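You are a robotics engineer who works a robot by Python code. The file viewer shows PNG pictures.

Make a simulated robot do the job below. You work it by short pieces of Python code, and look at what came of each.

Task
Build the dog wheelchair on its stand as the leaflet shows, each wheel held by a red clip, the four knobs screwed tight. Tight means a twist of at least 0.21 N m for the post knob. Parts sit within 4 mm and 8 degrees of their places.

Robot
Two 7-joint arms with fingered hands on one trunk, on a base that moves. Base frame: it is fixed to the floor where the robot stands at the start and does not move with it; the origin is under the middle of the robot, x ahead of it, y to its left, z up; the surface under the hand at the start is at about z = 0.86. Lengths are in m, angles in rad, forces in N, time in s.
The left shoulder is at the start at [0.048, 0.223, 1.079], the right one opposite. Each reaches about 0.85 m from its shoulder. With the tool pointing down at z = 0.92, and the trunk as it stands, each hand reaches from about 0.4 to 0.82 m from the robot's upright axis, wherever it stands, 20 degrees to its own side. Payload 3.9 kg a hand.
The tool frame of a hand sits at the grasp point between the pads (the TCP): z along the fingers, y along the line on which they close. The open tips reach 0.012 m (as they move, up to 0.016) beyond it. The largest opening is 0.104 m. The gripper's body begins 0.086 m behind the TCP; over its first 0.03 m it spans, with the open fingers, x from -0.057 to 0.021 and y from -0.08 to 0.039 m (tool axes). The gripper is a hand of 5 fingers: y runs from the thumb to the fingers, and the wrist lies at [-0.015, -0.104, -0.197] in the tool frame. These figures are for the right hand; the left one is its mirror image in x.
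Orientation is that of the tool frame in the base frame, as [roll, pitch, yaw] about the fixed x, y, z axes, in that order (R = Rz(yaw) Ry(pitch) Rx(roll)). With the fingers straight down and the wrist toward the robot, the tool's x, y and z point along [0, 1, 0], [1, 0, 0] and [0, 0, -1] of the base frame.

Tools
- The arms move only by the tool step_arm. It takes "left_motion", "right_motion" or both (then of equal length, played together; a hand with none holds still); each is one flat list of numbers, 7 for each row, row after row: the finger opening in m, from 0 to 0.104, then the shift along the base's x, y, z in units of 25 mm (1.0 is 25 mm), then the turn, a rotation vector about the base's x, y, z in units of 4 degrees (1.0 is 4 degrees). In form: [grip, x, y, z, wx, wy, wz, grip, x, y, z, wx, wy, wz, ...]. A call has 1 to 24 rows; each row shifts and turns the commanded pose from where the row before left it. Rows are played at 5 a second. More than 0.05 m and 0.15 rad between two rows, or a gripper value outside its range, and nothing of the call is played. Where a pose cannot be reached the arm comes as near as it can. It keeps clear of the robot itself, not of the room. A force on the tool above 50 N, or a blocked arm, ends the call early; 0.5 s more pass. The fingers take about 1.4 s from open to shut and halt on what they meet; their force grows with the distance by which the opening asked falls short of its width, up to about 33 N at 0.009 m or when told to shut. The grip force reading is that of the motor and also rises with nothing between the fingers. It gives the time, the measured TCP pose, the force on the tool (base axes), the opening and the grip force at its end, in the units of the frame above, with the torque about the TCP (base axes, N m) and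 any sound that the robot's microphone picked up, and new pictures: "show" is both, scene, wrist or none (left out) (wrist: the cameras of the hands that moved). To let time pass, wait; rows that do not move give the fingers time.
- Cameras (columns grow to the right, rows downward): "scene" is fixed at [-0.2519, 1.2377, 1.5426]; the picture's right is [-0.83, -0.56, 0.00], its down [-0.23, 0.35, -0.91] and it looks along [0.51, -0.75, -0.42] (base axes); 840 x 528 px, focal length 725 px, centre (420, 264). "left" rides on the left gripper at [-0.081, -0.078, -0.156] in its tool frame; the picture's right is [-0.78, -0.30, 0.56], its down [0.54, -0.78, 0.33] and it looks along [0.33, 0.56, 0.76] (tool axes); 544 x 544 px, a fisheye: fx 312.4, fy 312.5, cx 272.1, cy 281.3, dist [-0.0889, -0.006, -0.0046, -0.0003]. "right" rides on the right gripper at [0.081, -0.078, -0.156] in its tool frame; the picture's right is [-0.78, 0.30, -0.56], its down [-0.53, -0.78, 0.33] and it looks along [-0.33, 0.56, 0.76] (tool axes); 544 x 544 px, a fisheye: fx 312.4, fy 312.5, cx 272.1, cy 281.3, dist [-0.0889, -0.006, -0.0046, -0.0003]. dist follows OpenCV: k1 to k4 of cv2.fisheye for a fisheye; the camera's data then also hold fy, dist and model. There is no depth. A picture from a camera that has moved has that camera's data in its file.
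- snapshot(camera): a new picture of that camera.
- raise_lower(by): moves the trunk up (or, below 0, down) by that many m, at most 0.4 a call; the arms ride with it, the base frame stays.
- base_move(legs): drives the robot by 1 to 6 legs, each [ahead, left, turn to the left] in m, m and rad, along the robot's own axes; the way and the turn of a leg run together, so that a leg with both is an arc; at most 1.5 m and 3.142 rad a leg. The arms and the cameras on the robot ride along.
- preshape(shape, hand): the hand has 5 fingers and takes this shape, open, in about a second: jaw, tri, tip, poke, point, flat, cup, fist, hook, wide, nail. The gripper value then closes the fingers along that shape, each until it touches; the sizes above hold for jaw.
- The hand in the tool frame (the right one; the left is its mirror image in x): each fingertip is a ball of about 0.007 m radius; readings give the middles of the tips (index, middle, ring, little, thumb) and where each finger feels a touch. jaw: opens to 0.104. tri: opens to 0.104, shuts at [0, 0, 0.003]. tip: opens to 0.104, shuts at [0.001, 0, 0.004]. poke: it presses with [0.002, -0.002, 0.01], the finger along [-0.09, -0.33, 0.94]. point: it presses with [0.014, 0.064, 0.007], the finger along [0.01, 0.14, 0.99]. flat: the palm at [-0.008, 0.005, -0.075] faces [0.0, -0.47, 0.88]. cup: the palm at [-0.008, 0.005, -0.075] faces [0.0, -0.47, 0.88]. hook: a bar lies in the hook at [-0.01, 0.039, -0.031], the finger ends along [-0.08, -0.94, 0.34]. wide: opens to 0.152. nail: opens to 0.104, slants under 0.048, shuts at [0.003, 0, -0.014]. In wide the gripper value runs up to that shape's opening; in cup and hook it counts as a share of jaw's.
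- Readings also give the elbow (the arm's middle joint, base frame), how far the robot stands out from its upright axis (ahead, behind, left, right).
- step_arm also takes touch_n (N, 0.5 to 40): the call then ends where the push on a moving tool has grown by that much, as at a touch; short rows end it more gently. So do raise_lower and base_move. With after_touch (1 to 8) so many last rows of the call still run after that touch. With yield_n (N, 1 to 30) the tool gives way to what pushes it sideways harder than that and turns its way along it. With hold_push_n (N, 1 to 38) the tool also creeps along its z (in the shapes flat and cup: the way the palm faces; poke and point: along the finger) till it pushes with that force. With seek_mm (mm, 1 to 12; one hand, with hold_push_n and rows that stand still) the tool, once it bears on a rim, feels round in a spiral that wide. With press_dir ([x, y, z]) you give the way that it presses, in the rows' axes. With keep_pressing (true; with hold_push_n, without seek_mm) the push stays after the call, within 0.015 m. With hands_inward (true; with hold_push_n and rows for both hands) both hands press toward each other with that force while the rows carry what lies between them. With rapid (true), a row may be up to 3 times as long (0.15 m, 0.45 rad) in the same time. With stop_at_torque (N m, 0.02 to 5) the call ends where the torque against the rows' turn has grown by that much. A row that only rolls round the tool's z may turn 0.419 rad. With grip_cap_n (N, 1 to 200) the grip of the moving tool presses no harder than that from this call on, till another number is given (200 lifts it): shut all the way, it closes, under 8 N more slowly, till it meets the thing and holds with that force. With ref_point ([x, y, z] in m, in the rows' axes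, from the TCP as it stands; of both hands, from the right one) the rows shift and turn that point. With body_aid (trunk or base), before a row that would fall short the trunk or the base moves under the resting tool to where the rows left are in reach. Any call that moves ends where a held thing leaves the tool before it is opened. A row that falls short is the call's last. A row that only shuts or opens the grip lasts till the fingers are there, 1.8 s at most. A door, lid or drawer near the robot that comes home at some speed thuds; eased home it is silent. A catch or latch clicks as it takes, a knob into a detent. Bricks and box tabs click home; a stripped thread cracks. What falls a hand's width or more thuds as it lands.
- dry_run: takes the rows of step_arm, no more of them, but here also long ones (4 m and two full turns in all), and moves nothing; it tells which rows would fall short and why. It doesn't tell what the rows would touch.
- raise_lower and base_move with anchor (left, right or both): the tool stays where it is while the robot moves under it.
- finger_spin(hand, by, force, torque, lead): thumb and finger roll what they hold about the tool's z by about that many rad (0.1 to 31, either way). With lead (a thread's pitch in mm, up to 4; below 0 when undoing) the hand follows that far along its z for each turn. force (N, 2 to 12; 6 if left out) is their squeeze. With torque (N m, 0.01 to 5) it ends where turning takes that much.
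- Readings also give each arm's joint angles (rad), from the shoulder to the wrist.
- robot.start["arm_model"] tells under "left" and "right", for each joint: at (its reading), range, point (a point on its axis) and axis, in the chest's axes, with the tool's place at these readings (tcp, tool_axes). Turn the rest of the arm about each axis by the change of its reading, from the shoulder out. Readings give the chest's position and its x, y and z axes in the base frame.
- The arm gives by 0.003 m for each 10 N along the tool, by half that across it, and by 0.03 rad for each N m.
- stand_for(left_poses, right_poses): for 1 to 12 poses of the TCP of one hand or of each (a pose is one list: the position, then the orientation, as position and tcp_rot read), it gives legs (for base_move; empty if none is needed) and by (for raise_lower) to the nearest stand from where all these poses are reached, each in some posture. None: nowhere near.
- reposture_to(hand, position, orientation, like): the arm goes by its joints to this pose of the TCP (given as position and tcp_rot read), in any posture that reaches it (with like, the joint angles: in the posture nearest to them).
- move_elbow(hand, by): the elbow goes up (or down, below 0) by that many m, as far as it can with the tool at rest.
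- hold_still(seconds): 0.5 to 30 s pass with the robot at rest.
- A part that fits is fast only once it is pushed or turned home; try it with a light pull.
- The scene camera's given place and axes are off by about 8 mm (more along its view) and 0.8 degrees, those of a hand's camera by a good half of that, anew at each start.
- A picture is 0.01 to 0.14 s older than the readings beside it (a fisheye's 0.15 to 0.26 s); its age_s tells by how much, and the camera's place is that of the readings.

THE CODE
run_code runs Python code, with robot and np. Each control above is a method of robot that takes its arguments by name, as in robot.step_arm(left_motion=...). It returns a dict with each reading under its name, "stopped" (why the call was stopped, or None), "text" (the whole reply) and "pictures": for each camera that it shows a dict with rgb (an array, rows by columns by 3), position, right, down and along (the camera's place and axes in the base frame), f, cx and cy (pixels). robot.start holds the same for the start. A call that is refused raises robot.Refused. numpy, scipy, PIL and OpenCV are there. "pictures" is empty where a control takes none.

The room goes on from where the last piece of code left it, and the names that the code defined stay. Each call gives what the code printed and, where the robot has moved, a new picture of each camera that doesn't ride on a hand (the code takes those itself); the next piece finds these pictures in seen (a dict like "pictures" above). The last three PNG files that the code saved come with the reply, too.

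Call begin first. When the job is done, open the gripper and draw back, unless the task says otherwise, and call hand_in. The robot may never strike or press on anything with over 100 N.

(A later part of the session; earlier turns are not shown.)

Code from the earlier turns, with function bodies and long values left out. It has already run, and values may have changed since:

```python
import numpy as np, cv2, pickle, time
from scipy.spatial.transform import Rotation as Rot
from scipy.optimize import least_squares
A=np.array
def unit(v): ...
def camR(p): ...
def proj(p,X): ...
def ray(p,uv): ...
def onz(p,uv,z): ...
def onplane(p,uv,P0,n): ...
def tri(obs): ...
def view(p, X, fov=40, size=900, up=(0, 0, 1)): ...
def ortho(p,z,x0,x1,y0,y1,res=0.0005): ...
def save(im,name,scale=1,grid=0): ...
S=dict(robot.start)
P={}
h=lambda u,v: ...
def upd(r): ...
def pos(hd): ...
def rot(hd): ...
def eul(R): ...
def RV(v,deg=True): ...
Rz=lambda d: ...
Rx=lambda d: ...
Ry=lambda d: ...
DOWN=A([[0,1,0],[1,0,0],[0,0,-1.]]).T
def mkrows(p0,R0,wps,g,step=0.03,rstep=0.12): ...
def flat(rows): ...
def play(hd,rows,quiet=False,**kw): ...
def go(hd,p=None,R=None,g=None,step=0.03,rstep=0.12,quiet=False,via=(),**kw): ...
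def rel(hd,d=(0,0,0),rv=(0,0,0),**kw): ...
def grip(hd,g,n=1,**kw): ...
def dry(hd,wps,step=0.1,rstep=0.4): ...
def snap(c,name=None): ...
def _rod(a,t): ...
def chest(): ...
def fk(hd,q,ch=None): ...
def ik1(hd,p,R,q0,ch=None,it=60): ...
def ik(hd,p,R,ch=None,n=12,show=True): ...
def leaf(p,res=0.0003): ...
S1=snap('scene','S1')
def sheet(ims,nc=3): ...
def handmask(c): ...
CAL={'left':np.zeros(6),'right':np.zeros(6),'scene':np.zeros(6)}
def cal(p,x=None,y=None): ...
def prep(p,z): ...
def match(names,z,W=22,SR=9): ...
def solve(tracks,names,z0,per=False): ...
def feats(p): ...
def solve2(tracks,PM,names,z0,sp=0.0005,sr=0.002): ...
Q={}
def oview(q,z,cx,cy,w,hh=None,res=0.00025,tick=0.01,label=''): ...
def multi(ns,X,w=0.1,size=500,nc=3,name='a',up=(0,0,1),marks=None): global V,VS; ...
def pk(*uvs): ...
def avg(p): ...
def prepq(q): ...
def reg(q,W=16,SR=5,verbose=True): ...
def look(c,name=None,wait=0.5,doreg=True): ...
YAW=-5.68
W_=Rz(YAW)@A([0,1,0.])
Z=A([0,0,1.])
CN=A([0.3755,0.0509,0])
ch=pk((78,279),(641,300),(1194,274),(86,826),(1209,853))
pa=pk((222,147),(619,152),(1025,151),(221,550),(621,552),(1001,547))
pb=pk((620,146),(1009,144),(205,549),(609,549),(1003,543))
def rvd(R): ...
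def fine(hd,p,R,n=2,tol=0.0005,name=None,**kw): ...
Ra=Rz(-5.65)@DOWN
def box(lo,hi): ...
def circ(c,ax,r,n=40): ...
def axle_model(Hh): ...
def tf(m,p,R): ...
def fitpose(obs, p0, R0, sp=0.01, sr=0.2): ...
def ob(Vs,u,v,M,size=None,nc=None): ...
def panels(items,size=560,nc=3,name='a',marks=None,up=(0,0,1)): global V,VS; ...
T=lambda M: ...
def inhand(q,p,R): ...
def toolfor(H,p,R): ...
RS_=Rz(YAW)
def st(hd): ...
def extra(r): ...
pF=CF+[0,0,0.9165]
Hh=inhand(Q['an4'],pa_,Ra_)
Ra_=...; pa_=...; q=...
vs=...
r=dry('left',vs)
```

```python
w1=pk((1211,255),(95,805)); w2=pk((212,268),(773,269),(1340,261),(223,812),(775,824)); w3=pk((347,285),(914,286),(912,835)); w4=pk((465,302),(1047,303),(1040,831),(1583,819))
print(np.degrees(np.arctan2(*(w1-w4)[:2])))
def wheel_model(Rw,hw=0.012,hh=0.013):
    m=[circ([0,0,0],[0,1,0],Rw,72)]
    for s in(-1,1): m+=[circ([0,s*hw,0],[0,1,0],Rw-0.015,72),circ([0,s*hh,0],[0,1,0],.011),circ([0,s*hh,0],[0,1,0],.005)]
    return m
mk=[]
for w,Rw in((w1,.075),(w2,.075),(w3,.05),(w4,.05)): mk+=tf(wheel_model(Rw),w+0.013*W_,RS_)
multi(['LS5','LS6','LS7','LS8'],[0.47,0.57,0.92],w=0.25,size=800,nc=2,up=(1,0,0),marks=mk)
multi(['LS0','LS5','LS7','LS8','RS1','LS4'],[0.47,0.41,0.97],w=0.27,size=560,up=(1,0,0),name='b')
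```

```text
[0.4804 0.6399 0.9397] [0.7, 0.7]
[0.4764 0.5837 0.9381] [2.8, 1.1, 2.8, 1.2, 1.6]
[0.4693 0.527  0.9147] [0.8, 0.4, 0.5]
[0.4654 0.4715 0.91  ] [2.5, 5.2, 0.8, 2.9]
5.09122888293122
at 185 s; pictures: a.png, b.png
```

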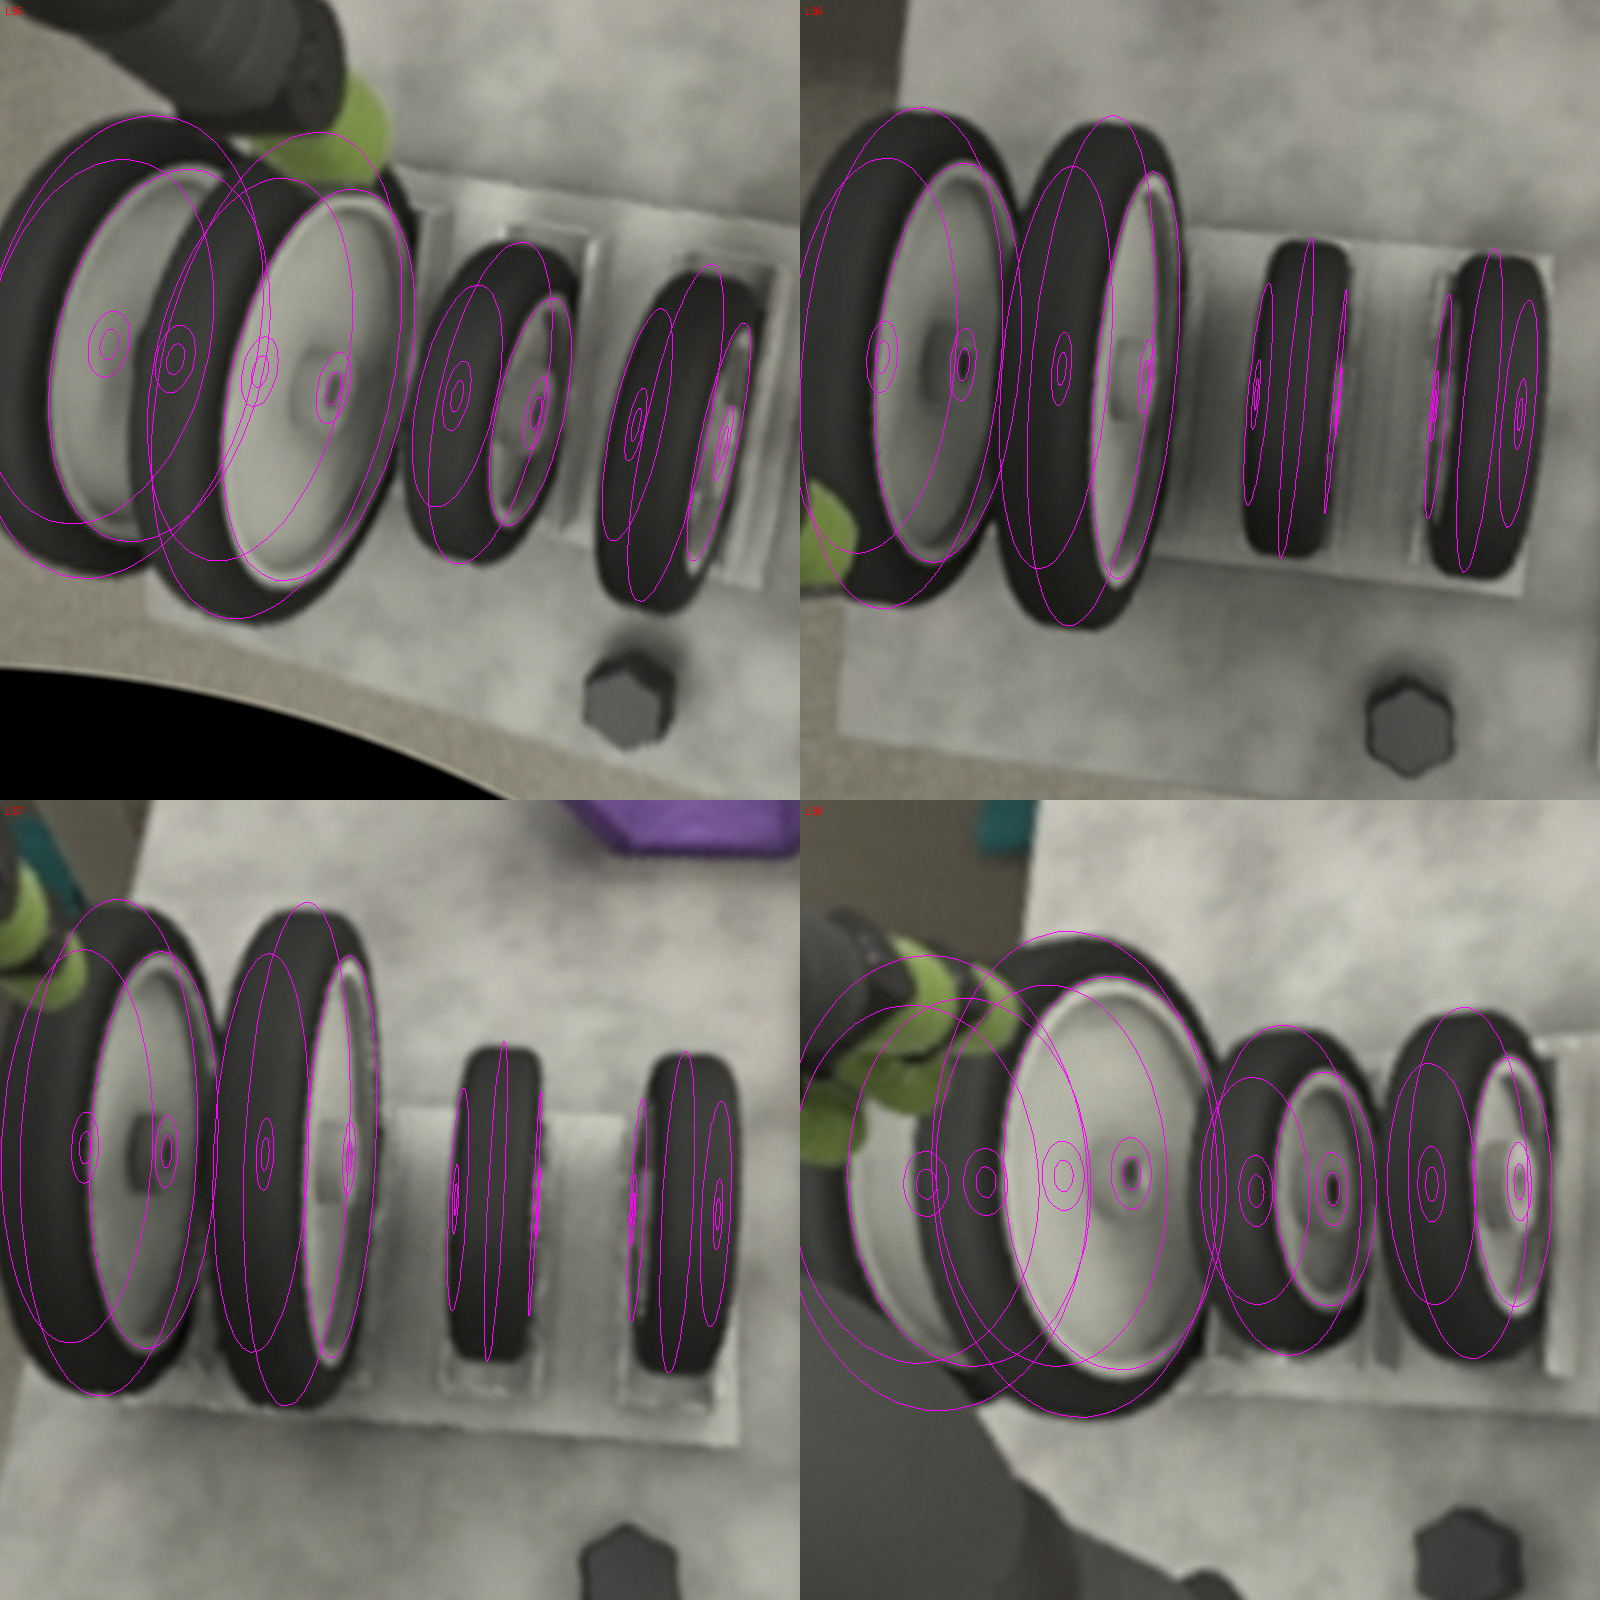

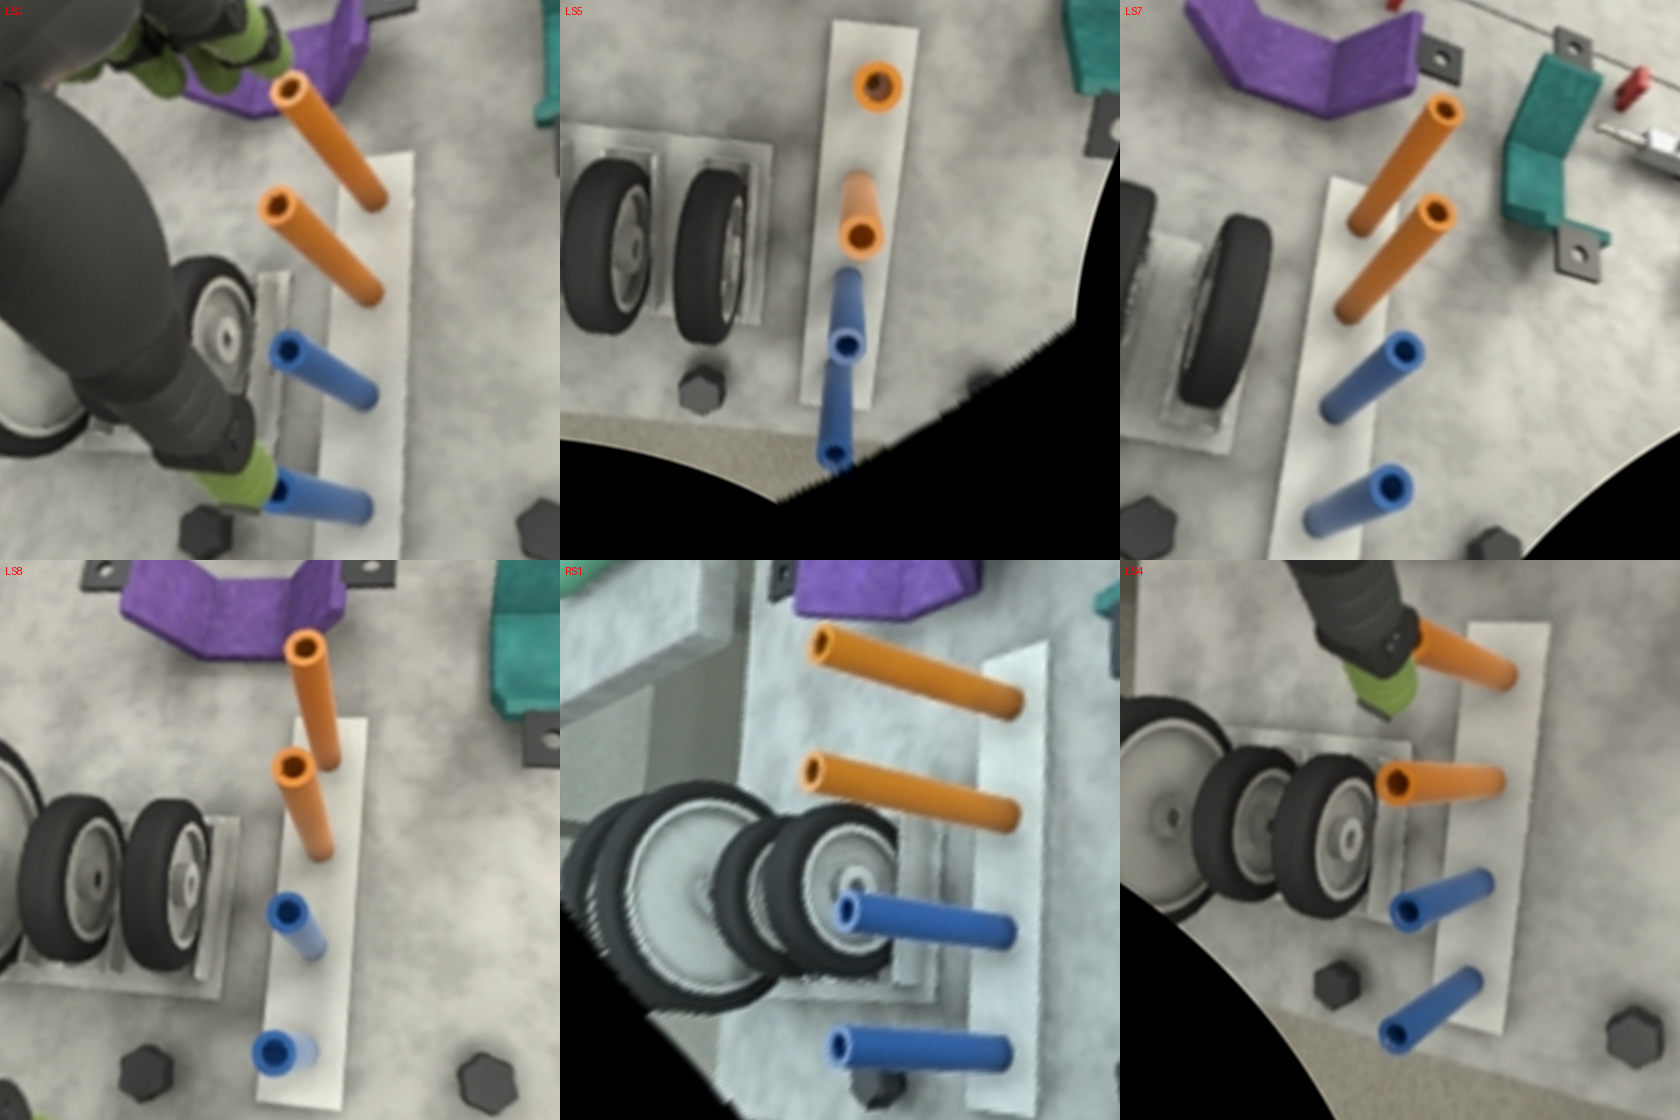

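```python
o1=pk((289,90),(878,87),(1444,110),(305,647),(820,643))
o2=pk((277,206),(861,236),(1437,213),(293,767),(812,771),(1397,784))
b1=pk((288,350),(847,345),(1406,351),(288,911),(846,911),(1408,913))
b2=pk((835,454),(1392,488),(273,1053),(838,1046),(1396,1036))
TUBE=[o1,o2,b1,b2]
s6=lambda u,v:(180+(u+.5)/6-.5,290+(v+.5)/6-.5); s35=lambda u,v:(170+(u+.5)/3.5-.5,150+(v+.5)/3.5-.5)
corr=[(b1,s6(1075,68)),(b2,s6(1241,137)),(o1,s35(482,410)),(o2,s35(568,446)),(w1+0.026*W_,s6(256,530)),(pa,s35(629,124)),(pb,s35(825,58)),(A([0.3588,0.1273,0.8645]),s35(1080,539)),(A([0.3444,-0.0206,0.8645]),s35(1224,453)),(A([0.3874,-0.3124,0.8727]),s35(1361,282)),(ch,s35(1400,390))]
f=lambda x:np.r_[np.concatenate([(proj(cal(S1,x),X)-uv)/0.3 for X,uv in corr]),x/A([.01]*3+[.014]*3)]
s=least_squares(f,np.zeros(6),x_scale=1e-3,loss='soft_l1'); CAL['scene']=s.x; print(s.x,(s.fun[:-6]*.3).round(1))
Sc=cal(S1)
print('legs',onz(Sc,(474,413),0),onz(Sc,(497,424),0),onz(Sc,(604,476),0)); print('table corner',onz(Sc,(270,481),0.86))
d=ray(Sc,(279,520)); 
for yy in(0.66,0.68,0.70): print(Sc['position']+d*(yy-Sc['position'][1])/d[1])
print(S['stands out'])
p=cal(Q['LS7'],np.zeros(6)); save(ortho(cal(P['L0']),0.15,-0.1,0.7,-0.5,0.7,0.0015),'a')
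```

```text
[0.5603 0.3944 0.993 ] [1.3, 0.7, 1.1, 1.1, 1.4]
[0.4974 0.4005 0.993 ] [0.6, 0.7, 0.8, 0.2, 1.2, 0.6]
[0.4349 0.4064 0.9688] [0.0, 0.9, 0.7, 1.0, 0.6, 1.1]
[0.3722 0.413  0.9687] [0.8, 1.0, 0.8, 0.9, 0.9]
[-0.0001  0.0138 -0.0068  0.0022  0.0016 -0.0034] [-0.1 -0.1 -0.1 -0.  -0.4  0.7 -0.1  0.4  0.6 -0.8  0.  -0.4 -0.2 -0.1  0.4  0.4  0.   0.1 -0.1 -0.9  0.3  0.2]
legs [ 0.759  -0.5988  0.    ] [ 0.6622 -0.5892  0.    ] [ 0.2615 -0.5461  0.    ]
table corner [0.338  0.7245 0.86  ]
[0.4004 0.66   0.7057]
[0.378  0.68   0.7338]
[0.3555 0.7    0.762 ]
[0.633, 0.349, 0.567, 0.466]
at 185 s; pictures: a.png
```

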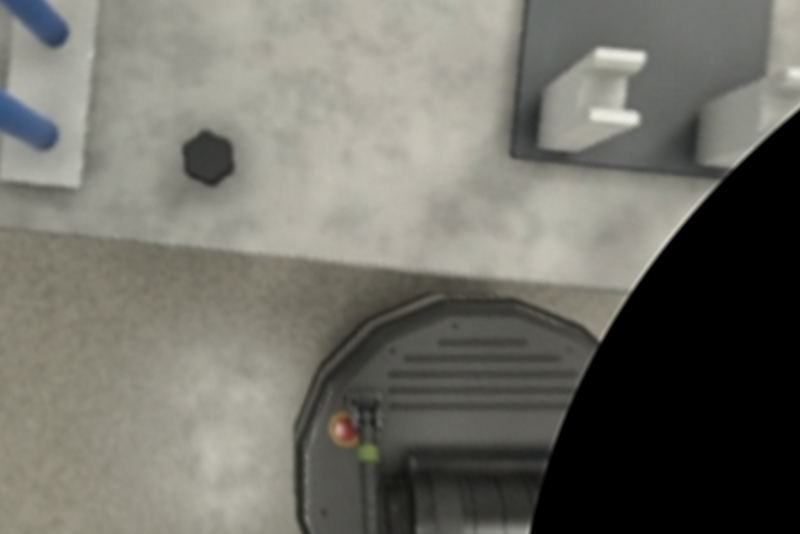

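```python
pN=CN+[0,0,0.942]
WC=[w+0.013*W_ for w in (w1,w2,w3,w4)]; WC[0][2]=WC[1][2]=0.9388; WC[2][2]=WC[3][2]=0.9138; WC[3][0]=0.4655
def wpose(hd,c,Rw,tilt,yaw=YAW):
    # tool radial to the wheel, thumb and wrist outboard; tilt>0 leans the wrist away from the robot
    R=Rz(yaw)@Ry(tilt)@Rz(-90 if hd=='left' else 90)@DOWN
    return A(c)-R[:,2]*(Rw-0.012+0.0035),R
def chat(x,y):
    c,C=chest(); b=S['robot x, y, heading']; return c+[x-b[0],y-b[1],0],C
for lab,hd,c,Rw,tl,b in [('pick1','left',WC[0],.075,0,(-0.03,0.27)),('nl','left',pN+.134*W_,.075,25,(-0.03,0.27)),('nl','left',pN+.134*W_,.075,25,(-0.03,0.0)),('pick3','left',WC[2],.05,0,(-0.03,0.2)),('fl','left',pF+.134*W_,.05,-38,(-0.03,0.0)),
    ('pick2','right',WC[1],.075,0,(-0.03,0.5)),('nr','right',pN-.134*W_,.075,25,(-0.03,0.0)),('fr','right',pF-.134*W_,.05,-38,(-0.03,0.0))]:
    p_,R_=wpose(hd,c,Rw,tl); print(lab,b,p_); ik(hd,p_,R_,ch=chat(*b),n=8)
print(S['left_joint angles'],S['right_joint angles'])
```

```text
pick1 (-0.03, 0.27) [0.4817 0.6528 1.0053]
   q [ 1.45  0.9  -1.32  0.92  2.07 -1.68 -1.62] margin 0.33 elbow [0.2  0.74 1.19] (cur)
   q [-1.12  2.44  0.41  0.92 -0.09  1.41  1.13] margin 0.03 elbow [0.23 0.7  1.3 ] 
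   q [ 1.63  0.91 -1.7   0.92 -0.85  1.58  1.46] margin 0.43 elbow [0.21 0.74 1.22] 
   q [1.82 0.11 2.13 0.92 1.36 1.82 0.59] margin 0.19 elbow [0.31 0.54 1.28] 
   q [ 1.82  0.11  2.13  0.92 -1.78 -1.82 -2.55] margin 0.19 elbow [0.31 0.54 1.28] 
nl (-0.03, 0.27) [0.4167 0.1815 1.0023]
   q [ 1.37  0.05 -1.25  0.95  1.95 -1.49 -0.66] margin 0.45 elbow [0.31 0.49 1.15] (cur)
   q [ 1.63  0.06 -1.82  0.95 -0.62  1.27  2.3 ] margin 0.46 elbow [0.32 0.49 1.22] 
nl (-0.03, 0.0) [0.4167 0.1815 1.0023]
   q [ 1.4   0.68 -1.36  1.22  2.16 -1.66 -0.95] margin 0.35 elbow [0.25 0.41 1.17] (cur)
   q [ 1.63  0.68 -1.78  1.22 -0.72  1.51  2.06] margin 0.50 elbow [0.26 0.41 1.22] 
   q [ 1.92 -0.32  2.36  1.22  1.22  1.82  0.97] margin 0.08 elbow [0.29 0.13 1.3 ] 
   q [ 1.92 -0.32  2.35  1.22 -1.92 -1.83 -2.17] margin 0.08 elbow [0.29 0.13 1.3 ] 
pick3 (-0.03, 0.2) [0.4706 0.5399 0.9553]
   q [ 1.27  0.92 -1.2   1.1   1.99 -1.55 -1.52] margin 0.46 elbow [0.19 0.67 1.15] (cur)
   q [-1.14  2.45  0.41  1.1  -0.08  1.2   1.14] margin 0.01 elbow [0.23 0.62 1.3 ] 
   q [ 1.52  0.94 -1.66  1.1  -0.89  1.41  1.53] margin 0.60 elbow [0.2  0.67 1.2 ] 
   q [ 1.76 -0.03  2.13  1.1   1.45  1.74  0.5 ] margin 0.26 elbow [0.31 0.43 1.26] 
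   q [ 1.76 -0.03  2.13  1.1  -1.69 -1.74 -2.64] margin 0.26 elbow [0.31 0.43 1.26] 
fl (-0.03, 0.0) [0.5825 0.165  0.9492]
   q [ 1.08  0.72 -1.06  1.39  1.61 -0.86 -1.49] margin 1.12 elbow [0.22 0.42 1.1 ] (cur)
   q [ 1.56  0.77 -1.85  1.39 -0.93  0.5   1.44] margin 0.72 elbow [0.24 0.43 1.2 ] 
   q [ 1.83 -0.39  2.33  1.39  2.06  1.36  0.08] margin 0.01 elbow [0.29 0.11 1.27] 
   q [ 0.73  0.29 -0.18  1.39  1.01 -1.41 -1.65] margin 0.59 elbow [0.21 0.31 0.99] 
pick2 (-0.03, 0.5) [0.4777 0.5966 1.0053]
   q [ 1.81  0.12 -1.98  1.21 -0.81  0.75  2.45] margin 0.52 elbow [0.31 0.25 1.28] 
   q [ 1.33  0.12 -1.17  1.21  1.49 -1.24 -0.49] margin 0.52 elbow [0.31 0.25 1.14] 
nr (-0.03, 0.0) [ 0.3902 -0.0852  1.0023]
   q [ 1.71  0.63 -1.87  1.48 -0.68  1.12  2.38] margin 0.62 elbow [ 0.26 -0.4   1.24] 
   q [ 1.22  0.6  -1.12  1.48  1.95 -1.47 -0.5 ] margin 0.54 elbow [ 0.25 -0.4   1.12] 
fr (-0.03, 0.0) [ 0.556  -0.1017  0.9492]
   q [ 1.92  0.5  -2.41  1.63 -2.54  0.08 -2.7 ] margin 0.16 elbow [ 0.27 -0.37  1.29] (cur)
   q [ 1.95  0.47 -2.46  1.63  0.12 -0.07  0.96] margin 0.10 elbow [ 0.27 -0.36  1.3 ] 
   q [ 0.72  0.37 -0.53  1.63  0.86 -1.17 -1.11] margin 0.78 elbow [ 0.2  -0.34  0.99] 
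[1.463, 1.031, -1.117, 1.487, 1.529, -1.265, -0.096] [1.723, 0.611, -1.374, 1.634, -1.927, 1.408, -2.288]
at 185 s; pictures: none, as the robot has not moved
```

```python
go('left',[0.36,0.36,1.20],Rz(-50)@Ry(-10)@DOWN)
pr=[0.33,-0.25,1.27]; Rr=Rz(30)@Ry(-20)@DOWN
go('right',pr,Rr)
qq,err,mar,_=ik1('right',A(pr),Rr,[1.6,0.8,-1.2,1.9,1.3,-1.4,0.5]); print(qq,err,mar)
r=upd(robot.reposture_to(hand='right',position=pr,orientation=eul(Rr),like=qq.tolist())); extra(r); st('right'); print(S['right_joint angles'])
```

```text
left p [0.357  0.3609 1.1993] rv [ -4.5  -9.3 -49.8] F [-0.6, 0.8, 0.1] T [-0.02, 0.01, 0.01] gap 0.1038 gf 0.0 stop None
right p [ 0.3328 -0.2544  1.265 ] rv [  5.  -19.6  29.8] F [0.7, 0.4, -0.5] T [-0.03, 0.01, -0.02] gap 0.0444 gf 0.0 stop None
[ 1.7144  1.1694 -1.0044  1.9229  1.592  -1.2337  0.2993] 1.9907527242285417e-16 0.5903828267497275
right p [ 0.3309 -0.2508  1.2708] rv [  5.4 -19.5  29.9] F [-0.9, 0.2, -0.2] T [-0.02, 0.0, 0.01] gap 0.0444 gf 0.0 stop None
[1.698, 1.171, -0.986, 1.92, 1.595, -1.237, 0.29]
at 195 s; pictures: scene
```

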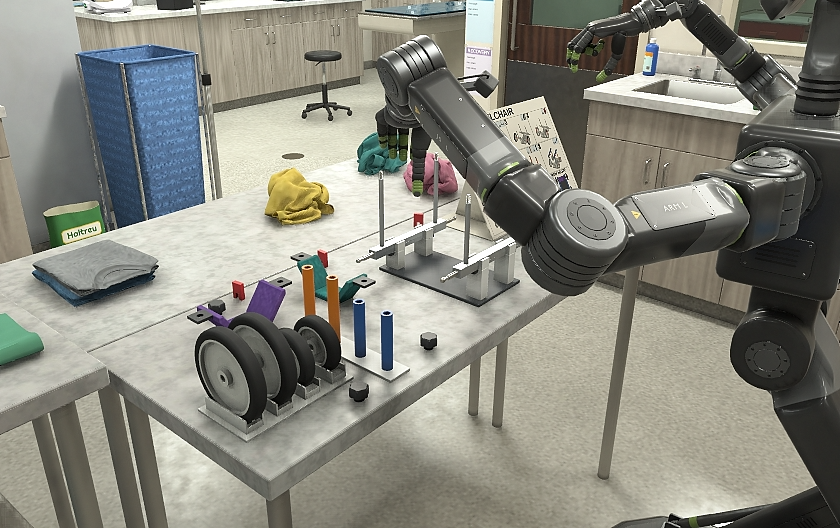

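```python
def drive(x,y):
    b=S['robot x, y, heading']; d=Rz(-np.degrees(b[2]))@A([x-b[0],y-b[1],0])
    r=upd(robot.base_move(legs=[[float(d[0]),float(d[1]),float(-b[2]) if abs(b[2])>0.01 else 0.0]])); extra(r); print('base',S['robot x, y, heading'],S['stopped']); return r
upd(robot.preshape(shape='tri',hand='left')); grip('left',0.040,quiet=True,grip_cap_n=14)
drive(-0.03,0.30)
p1,R1=wpose('left',WC[0],.075,0,yaw=-5.1)
r=dry('left',[(p1+[0,0,0.12],R1),(p1,R1),(p1+[0,0,0.15],R1)])
if 'every row' in r['text']:
    go('left',p1+[0,0,0.12],R1); look('left','w1a')
    go('left',p1+[0,0,0.035],R1,step=0.015,touch_n=4); q=fine('left',p1+[0,0,0.035],R1,name='w1b',n=1)
    mk=[]
    for w,Rw in zip(WC[:2],(.075,.075)): mk+=tf(wheel_model(Rw),w,Rz(-5.1))
    multi(['w1a','w1b'],WC[0]+[0,0,0.02],w=0.2,size=800,nc=2,marks=mk); save(q,'b',1.5)
```

```text
base [-0.0285, 0.2958, 0.01] None
7 rows: every row is in reach
left fingertips at the last pose, as now bent (base frame): [[0.47, 0.626, 1.152], [0.487, 0.625, 1.152], [0.507, 0.657, 1.211], [0.519, 0.658, 1.218], [0.484, 0.68, 1.153]]
left p [0.4825 0.6526 1.1261] rv [  0.2  -0.4 -95. ] F [0.0, -0.4, -0.7] T [0.0, 0.02, 0.01] gap 0.0403 gf 0.0 stop None
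  reg: too few 2
left p [0.4822 0.6542 1.0379] rv [  0.    0.  -95.1] F [0.5, 0.7, 0.5] T [0.0, 0.03, 0.02] gap 0.0403 gf 0.0 stop None
  reg 23 [-0.7  0.3  0.5  0.2  0.4  1.2] res 0.08
  err mm [ 0.3 -1.2  2.7] deg [-0.15 -0.03 -0.04]
  reg 26 [-0.7 -0.2  0.8 -0.1  0.2  1.6] res 0.08
  err mm [ 0.2  1.  -0.9] deg [ 0.18 -0.52  0.02]
at 210 s; pictures: scene, a.png, b.png
```

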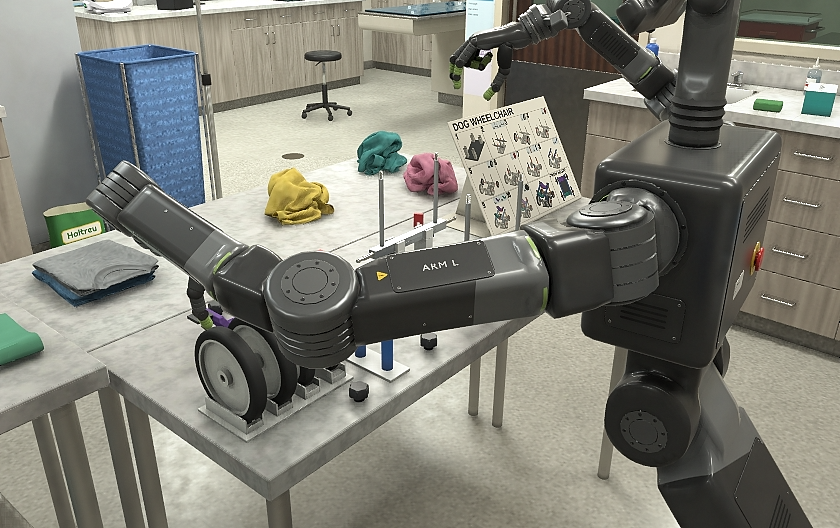

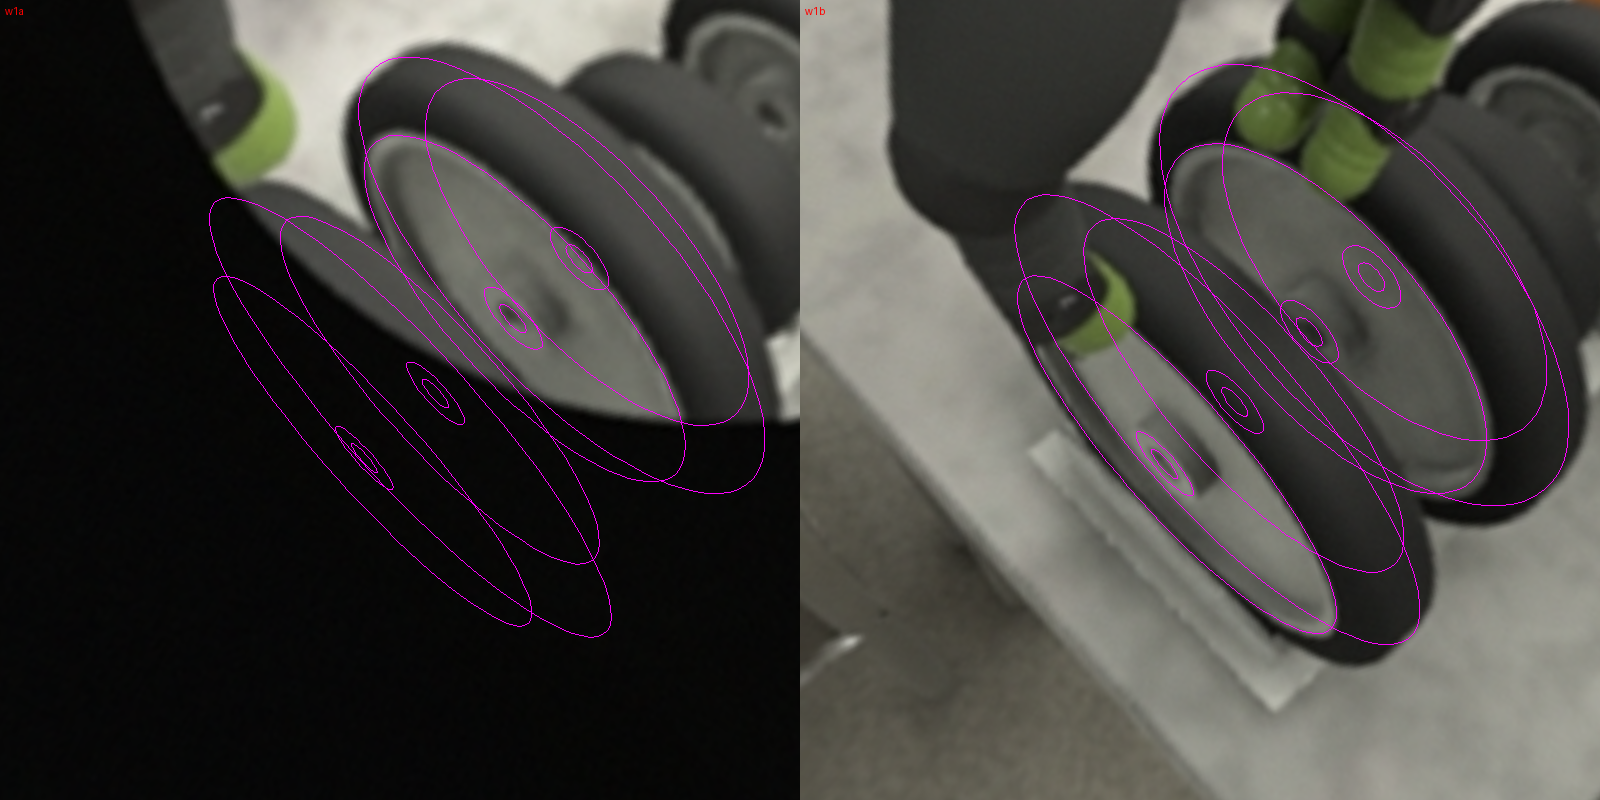

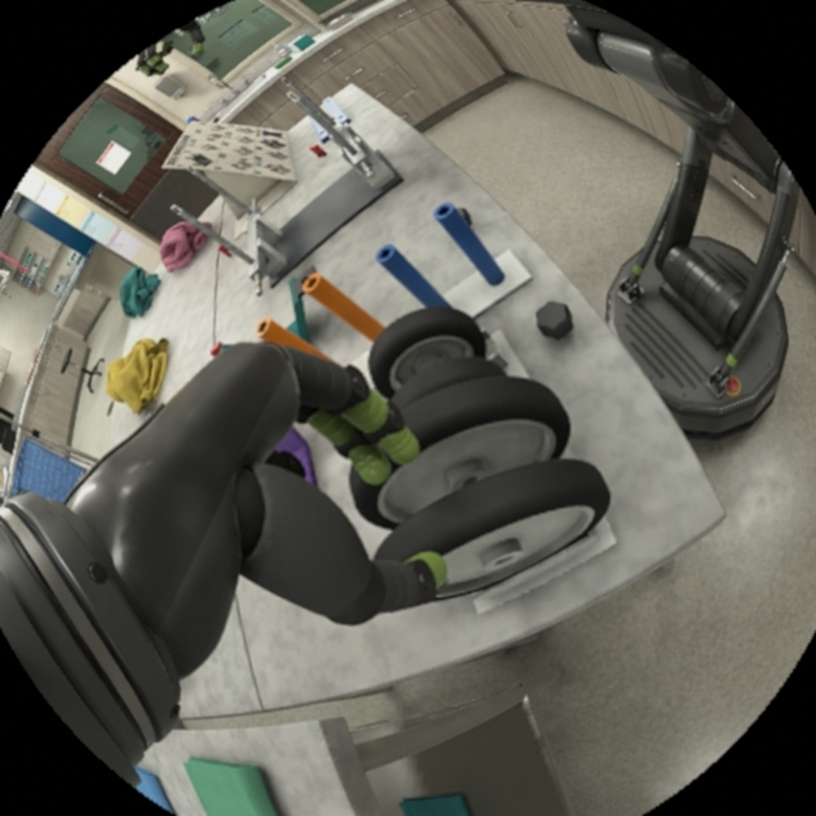

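```python
def tips(hd): print('   tips',A(S[hd+'_fingertips'])[[0,1,4]].round(4).tolist(),'touch',[t for t in (S.get(hd+'_touch') or []) if t])
r=rel('left',p1-q['TP'],step=0.006,touch_n=4)
assert not r['stopped']
q=look('left','w1c'); print(q['TP']-p1)
grip('left',0.0,n=3,grip_cap_n=14); tips('left')
r=rel('left',[0,0,0.035],step=0.005); tips('left')
r=rel('left',[0,0,0.06],step=0.012); tips('left')
q=look('left','w1d'); print(S['left_mean force'])
cw=q['TP']+q['TR']@A([0,0,.0665]); Rw_=q['TR']@(Rz(-90)@DOWN).T
multi(['w1d'],cw,w=0.2,size=900,nc=1,marks=tf(wheel_model(.075),cw,Rw_))
```

```text
left p [0.4828 0.6516 1.0069] rv [ -0.6   0.3 -95.2] F [0.2, -0.2, 0.5] T [0.0, 0.0, 0.0] gap 0.0403 gf 0.0 stop None
  reg 23 [-0.7 -0.   0.7  0.1 -0.1  1.1] res 0.10
[-0.     -0.0012  0.0011]
left p [0.4825 0.6519 1.0065] rv [ -0.6   0.2 -95.2] F [-0.2, -0.1, 0.3] T [-0.04, 0.0, -0.03] gap 0.0179 gf 13.5 stop None
   tips [[-0.0081, 0.0149, 0.004], [0.0094, 0.0146, 0.0047], [0.0007, -0.0186, 0.003]] touch [[-0.008, 0.012, 0.0035], [0.0091, 0.0109, 0.0038], [0.0005, -0.0139, 0.003]]
left p [0.4818 0.6529 1.0422] rv [ -0.5   0.2 -95.2] F [-0.6, 0.4, -2.2] T [-0.02, 0.01, -0.02] gap 0.0174 gf 13.7 stop None
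   tips [[-0.0081, 0.0149, 0.004], [0.0094, 0.0146, 0.0047], [0.0007, -0.0186, 0.003]] touch [[-0.0078, 0.0109, 0.0041], [0.0086, 0.0111, 0.0041], [-0.0002, -0.0138, 0.0036]]
left p [0.4811 0.654  1.1027] rv [ -0.5   0.2 -95.2] F [0.4, -0.5, -2.0] T [-0.01, 0.01, -0.03] gap 0.0174 gf 14.1 stop None
   tips [[-0.0081, 0.0149, 0.004], [0.0094, 0.0146, 0.0047], [0.0007, -0.0186, 0.003]] touch [[-0.0083, 0.0106, 0.0032], [0.0093, 0.011, 0.0045], [0.0003, -0.0121, 0.0029]]
  reg 19 [-0.8 -0.1  0.8 -0.2  0.6  1.2] res 0.09
[0.04, -0.01, -1.82]
at 218 s; pictures: scene, a.png
```

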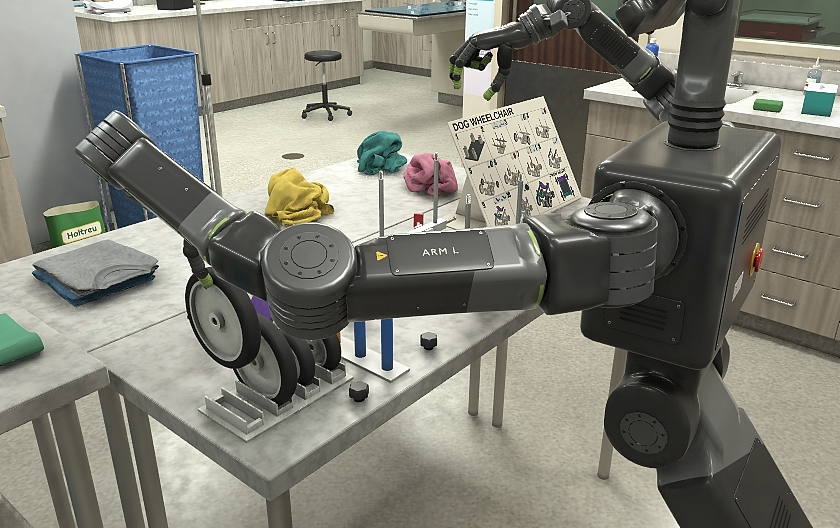

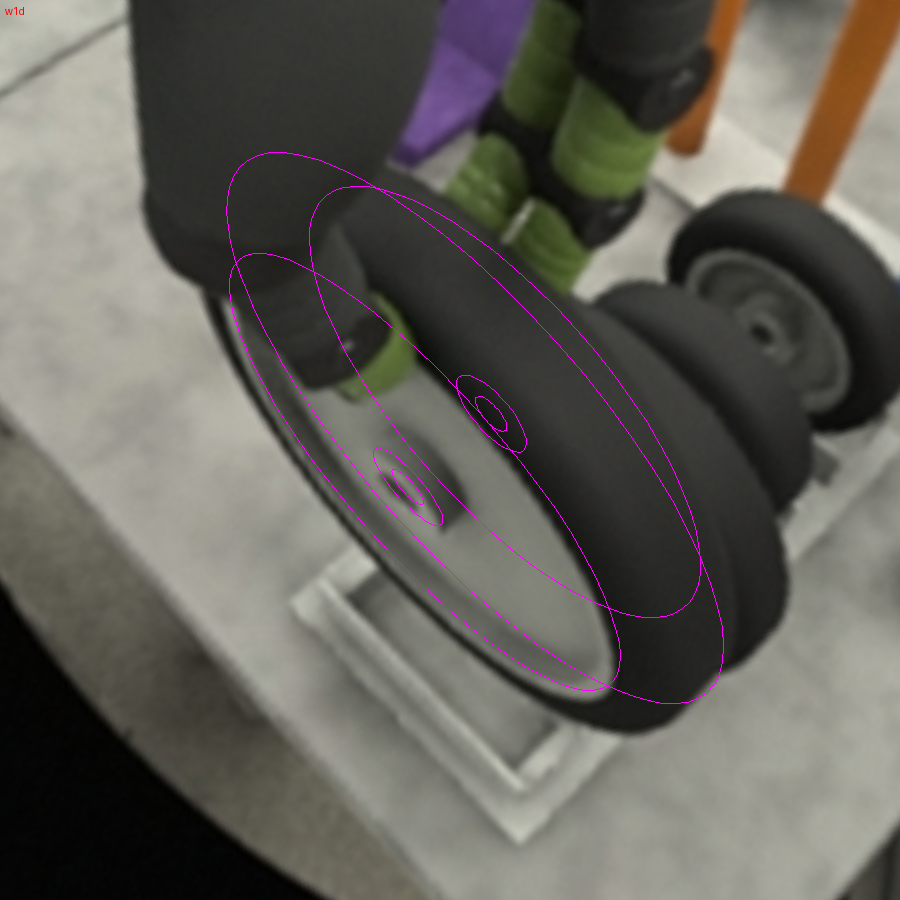

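```python
go('left',[0.47,0.62,1.20],None,step=0.02)
drive(-0.08,0.02); tips('left')
pw,Rw=wpose('left',pN+.20*W_,.075,24)
pv=A([0.30,-0.02,1.06]); Rv=Rz(75)@DOWN
r=dry('left',[(pw+[0,0,0.17],Rw),(pw,Rw),(pw-0.07*W_,Rw)]); r2=dry('right',[([0.29,-0.1,1.2],Rv),(pv,Rv)])
```

```text
left p [0.4706 0.6214 1.1994] rv [ -0.6   0.2 -95.2] F [-0.2, 0.5, -2.0] T [0.02, 0.03, -0.01] gap 0.0173 gf 13.9 stop None
base [-0.0817, 0.0154, 0.009] None
   tips [[-0.0093, 0.0151, 0.0037], [0.0082, 0.0154, 0.0034], [0.0, -0.0191, 0.0025]] touch [[-0.0077, 0.0098, 0.0041], [0.0083, 0.0105, 0.0046], [0.0003, -0.0133, 0.003]]
5 rows: every row is in reach
left fingertips at the last pose, as now bent (base frame): [[0.403, 0.164, 1.003], [0.419, 0.162, 0.996], [0.464, 0.177, 1.053], [0.477, 0.177, 1.051], [0.415, 0.197, 1.0]]
5 rows: every row is in reach
right fingertips at the last pose, as now bent (base frame): [[0.299, 0.012, 1.057], [0.315, 0.008, 1.057], [0.321, -0.033, 1.116], [0.333, -0.037, 1.123], [0.291, -0.048, 1.058]]
at 223 s; pictures: scene
```

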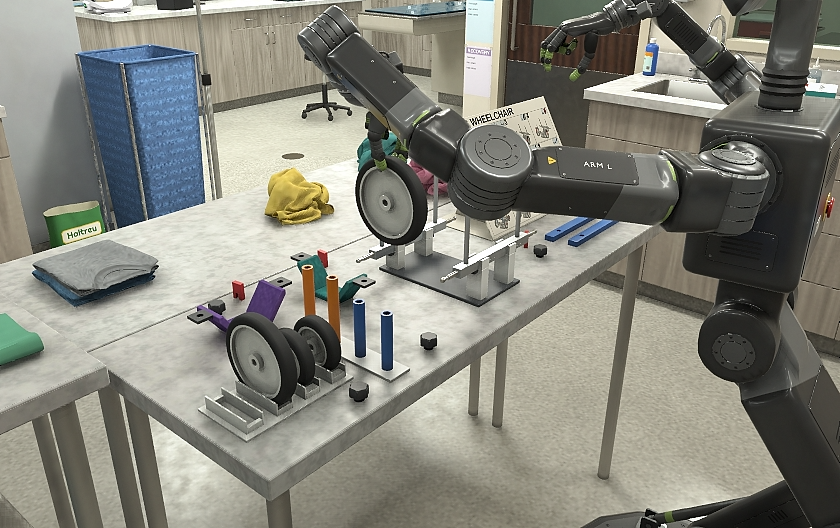

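```python
pv=A([0.265,0.0,1.06])
go('right',pv,Rv,via=[([0.27,-0.1,1.2],Rv)])
go('left',pw+[0,0,0.17],Rw,step=0.02,rstep=0.06)
go('left',pw+[0,0,0.015],Rw,step=0.012,touch_n=4); tips('left')
q=look('left','w1e'); qr=look('right','w1er')
cw=q['TP']+q['TR']@A([0,0,.0675]); Rw_=q['TR']@(Rz(-90)@DOWN).T
multi(['w1e','w1er'],cw,w=0.19,size=840,nc=2,marks=tf(wheel_model(.075),cw,Rw_)+tf(axle_model(.148),pN,RS_))
```

```text
right p [0.2642 0.0009 1.0625] rv [ 0.2  0.1 74.9] F [-0.3, 0.2, 0.3] T [-0.02, 0.02, 0.01] gap 0.0444 gf 0.0 stop None
left p [0.421  0.2461 1.1723] rv [-18.   20.  -94.2] F [-1.2, 0.3, -1.7] T [-0.01, -0.06, 0.02] gap 0.0174 gf 13.8 stop None
left p [0.4225 0.2478 1.0182] rv [-18.   20.  -94.2] F [0.3, 0.0, -1.6] T [-0.03, -0.03, 0.01] gap 0.0163 gf 13.9 stop None
   tips [[-0.0093, 0.0151, 0.0037], [0.0082, 0.0154, 0.0034], [-0.0017, -0.0179, 0.0024]] touch [[-0.0096, 0.011, 0.0042], [0.0072, 0.0106, 0.0041], [-0.0013, -0.0135, 0.0031]]
  reg 38 [ 0.5 -0.7  1.1 -0.8 -0.6 -1.4] res 0.16
  reg 79 [ 0.7  0.5 -0.9  0.1 -1.1  0.1] res 0.12
at 237 s; pictures: scene, a.png
```

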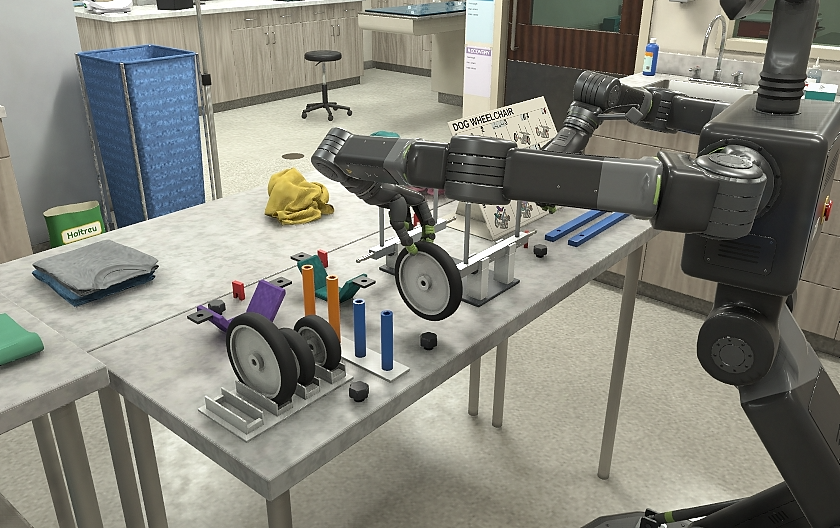

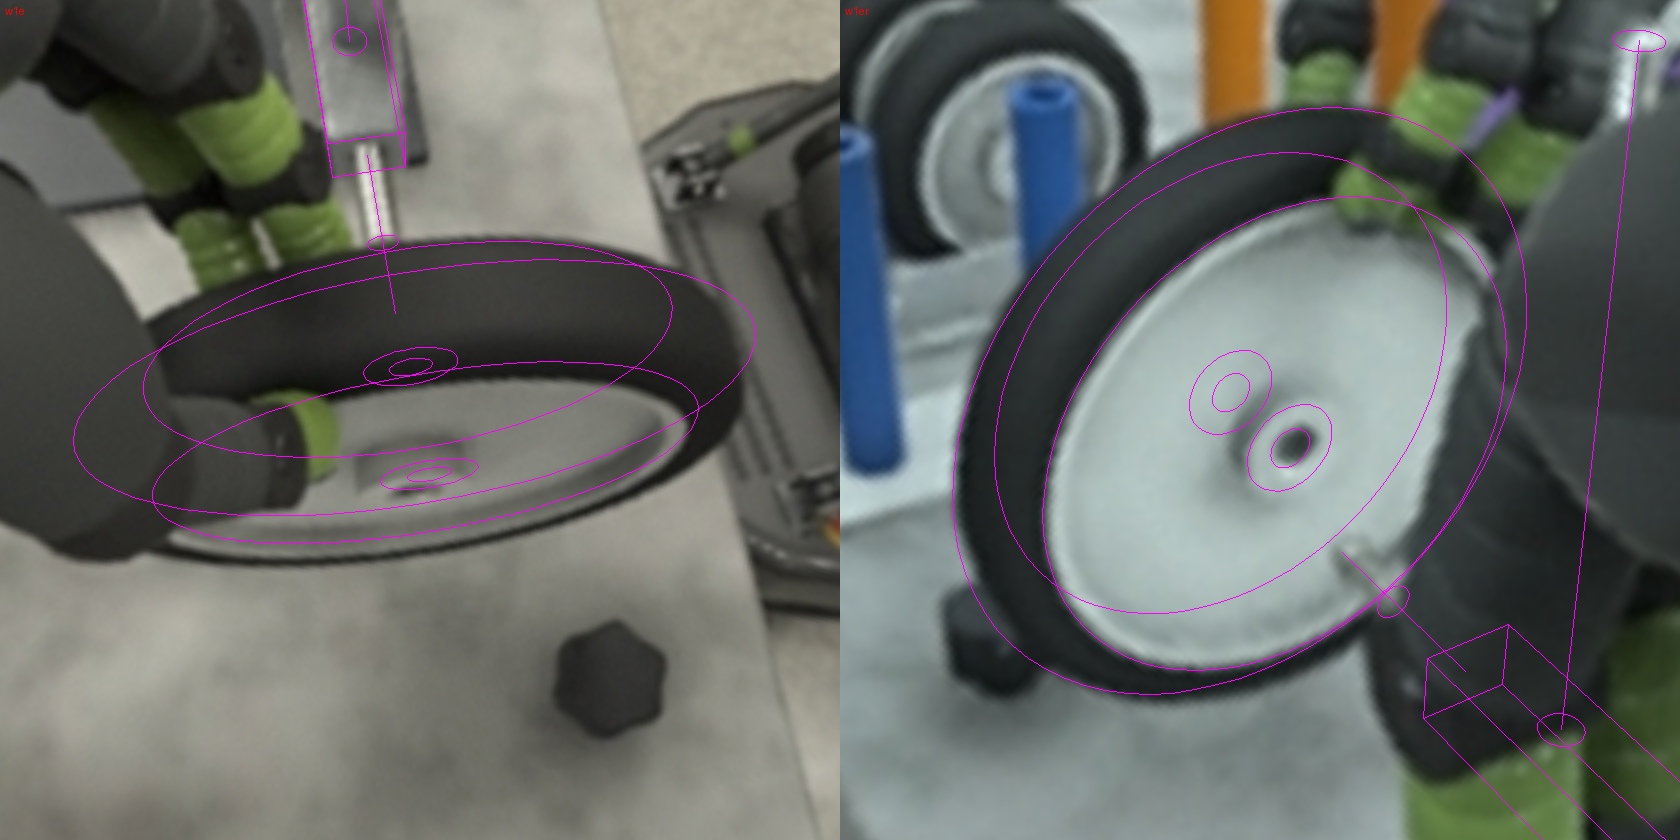

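```python
from scipy.ndimage import map_coordinates, gaussian_filter
def lum(q):
    if 'lum' not in q:
        g=q['rgb'].astype(float); q['lum']=gaussian_filter(g.mean(2),0.6); q['sat']=gaussian_filter(g.max(2)-g.min(2),1.0)
    return q['lum']
def edges(q,pts,outs,sr,sign,mincon=25,satmax=30):
    # pts: 3D points, outs: 3D points slightly outward; sign=-1: bright inside -> dark outside
    g=lum(q); uv=proj(q,pts); tg=np.gradient(uv,axis=0); n=np.stack([-tg[:,1],tg[:,0]],1); n/=np.linalg.norm(n,axis=1)[:,None]
    n*=np.sign(((proj(q,outs)-uv)*n).sum(1))[:,None]
    s=np.arange(-sr-1,sr+1.01,0.1); xy=uv[:,None]+s[None,:,None]*n[:,None]
    pr=map_coordinates(g,[xy[...,1],xy[...,0]],order=3,mode='nearest'); sa=map_coordinates(q['sat'],[xy[...,1],xy[...,0]],order=1,mode='nearest')
    d=sign*(pr[:,20:]-pr[:,:-20]); k=d.argmax(1); i=np.arange(len(k)); c=d[i,k]
    ok=(c>mincon)&(k>0)&(k<d.shape[1]-1)&(np.maximum(sa[i,k],sa[i,k+20])<satmax)&(np.hypot(uv[:,0]-272,uv[:,1]-281)<292)&(uv.min(1)>4)&(uv.max(1)<540)
    return ok,uv+s[k+10][:,None]*n,n,pr[i,k],pr[i,k+20]
RR={.075:.06,.05:.035}
def fitwheel(qs,c,ax,Rw,hw=0.012,free=False,show='a',its=(5,3,2,1.5),extra_marks=()):
    ax=unit(ax); c=A(c,float); rr=RR[Rw]; t=np.linspace(0,2*np.pi,150,endpoint=False)[:,None]
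    def pts(c,ax,r,q,hw):
        e1=unit(np.cross(ax,Z)); e2=np.cross(ax,e1); s=np.sign((q['position']-c)@ax)
        return c+s*hw*ax+r*(np.cos(t)*e1+np.sin(t)*e2)
    for sr in its:
        E=[]
        for q in qs:
            ok,uv,n,bi,bo=edges(q,pts(c,ax,rr,q,hw),pts(c,ax,rr+.001,q,hw),sr,-1); E.append((ok&(bo<95)&(bi>70),uv,n))
        def f(x):
            a=RV([x[3],0,x[4]],False)@ax; r=[]
            for q,(ok,uv,n) in zip(qs,E): r.append((((proj(q,pts(c+x[:3],a,rr+x[5],q,hw))-uv)*n).sum(1))[ok]/0.2)
            return np.r_[np.concatenate(r),x[:3]/0.01,x[3:5]/0.1,x[5]/(0.01 if free else 1e-5)]
        s=least_squares(f,np.zeros(6),x_scale=1e-3,loss='cauchy'); x=s.x; c=c+x[:3]; ax=RV([x[3],0,x[4]],False)@ax; rr+=x[5]
    a=RS_.T@ax
    print('wheel',c,'axis tilt (toward U, Z) deg',np.degrees(a[[0,2]]).round(2),'rr %.4f'%rr,'n',[int(e[0].sum()) for e in E],'med px %.2f'%(0.2*np.median(np.abs(s.fun[:-6]))))
    if show:
        Rm=Rot.align_vectors([ax],[[0,1,0]])[0].as_matrix()
        multi(qs,c,w=2.5*Rw,size=840,nc=len(qs),name=show,marks=tf(wheel_model(Rw)[1:],c,Rm)+list(extra_marks))
    return c,ax
go('right',[0.28,-0.02,1.05],Rz(48)@DOWN)
q=look('left','w1e'); qr=look('right','w1er')
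cw,aw=fitwheel([q,qr],cw+[0.001,0.003,0],Rw_[:,1],.075,free=True,extra_marks=tf(axle_model(.148),pN,RS_))
print(RS_.T@(cw-pN))
fitwheel([q],cw,aw,.075,show=None);fitwheel([qr],cw,aw,.075,show=None)
```

```text
right p [ 0.2787 -0.0198  1.05  ] rv [ 0.1  0.1 48. ] F [-0.1, 1.2, 0.3] T [-0.01, 0.01, 0.03] gap 0.0444 gf 0.2 stop None
  reg 43 [ 0.4 -0.7  1.1 -0.7 -0.9 -1.3] res 0.14
  reg 74 [ 1.   0.1 -0.9  0.1 -1.1 -0.2] res 0.15
wheel [0.3986 0.2515 0.9556] axis tilt (toward U, Z) deg [ 1.58 -0.35] rr 0.0607 n [112, 134] med px 0.10
[0.0031 0.2019 0.0136]
wheel [0.3992 0.2525 0.9597] axis tilt (toward U, Z) deg [ 1.65 -0.45] rr 0.0600 n [111] med px 0.10
wheel [0.395  0.2474 0.9595] axis tilt (toward U, Z) deg [1.49 0.13] rr 0.0600 n [134] med px 0.09
at 240 s; pictures: scene, a.png
```

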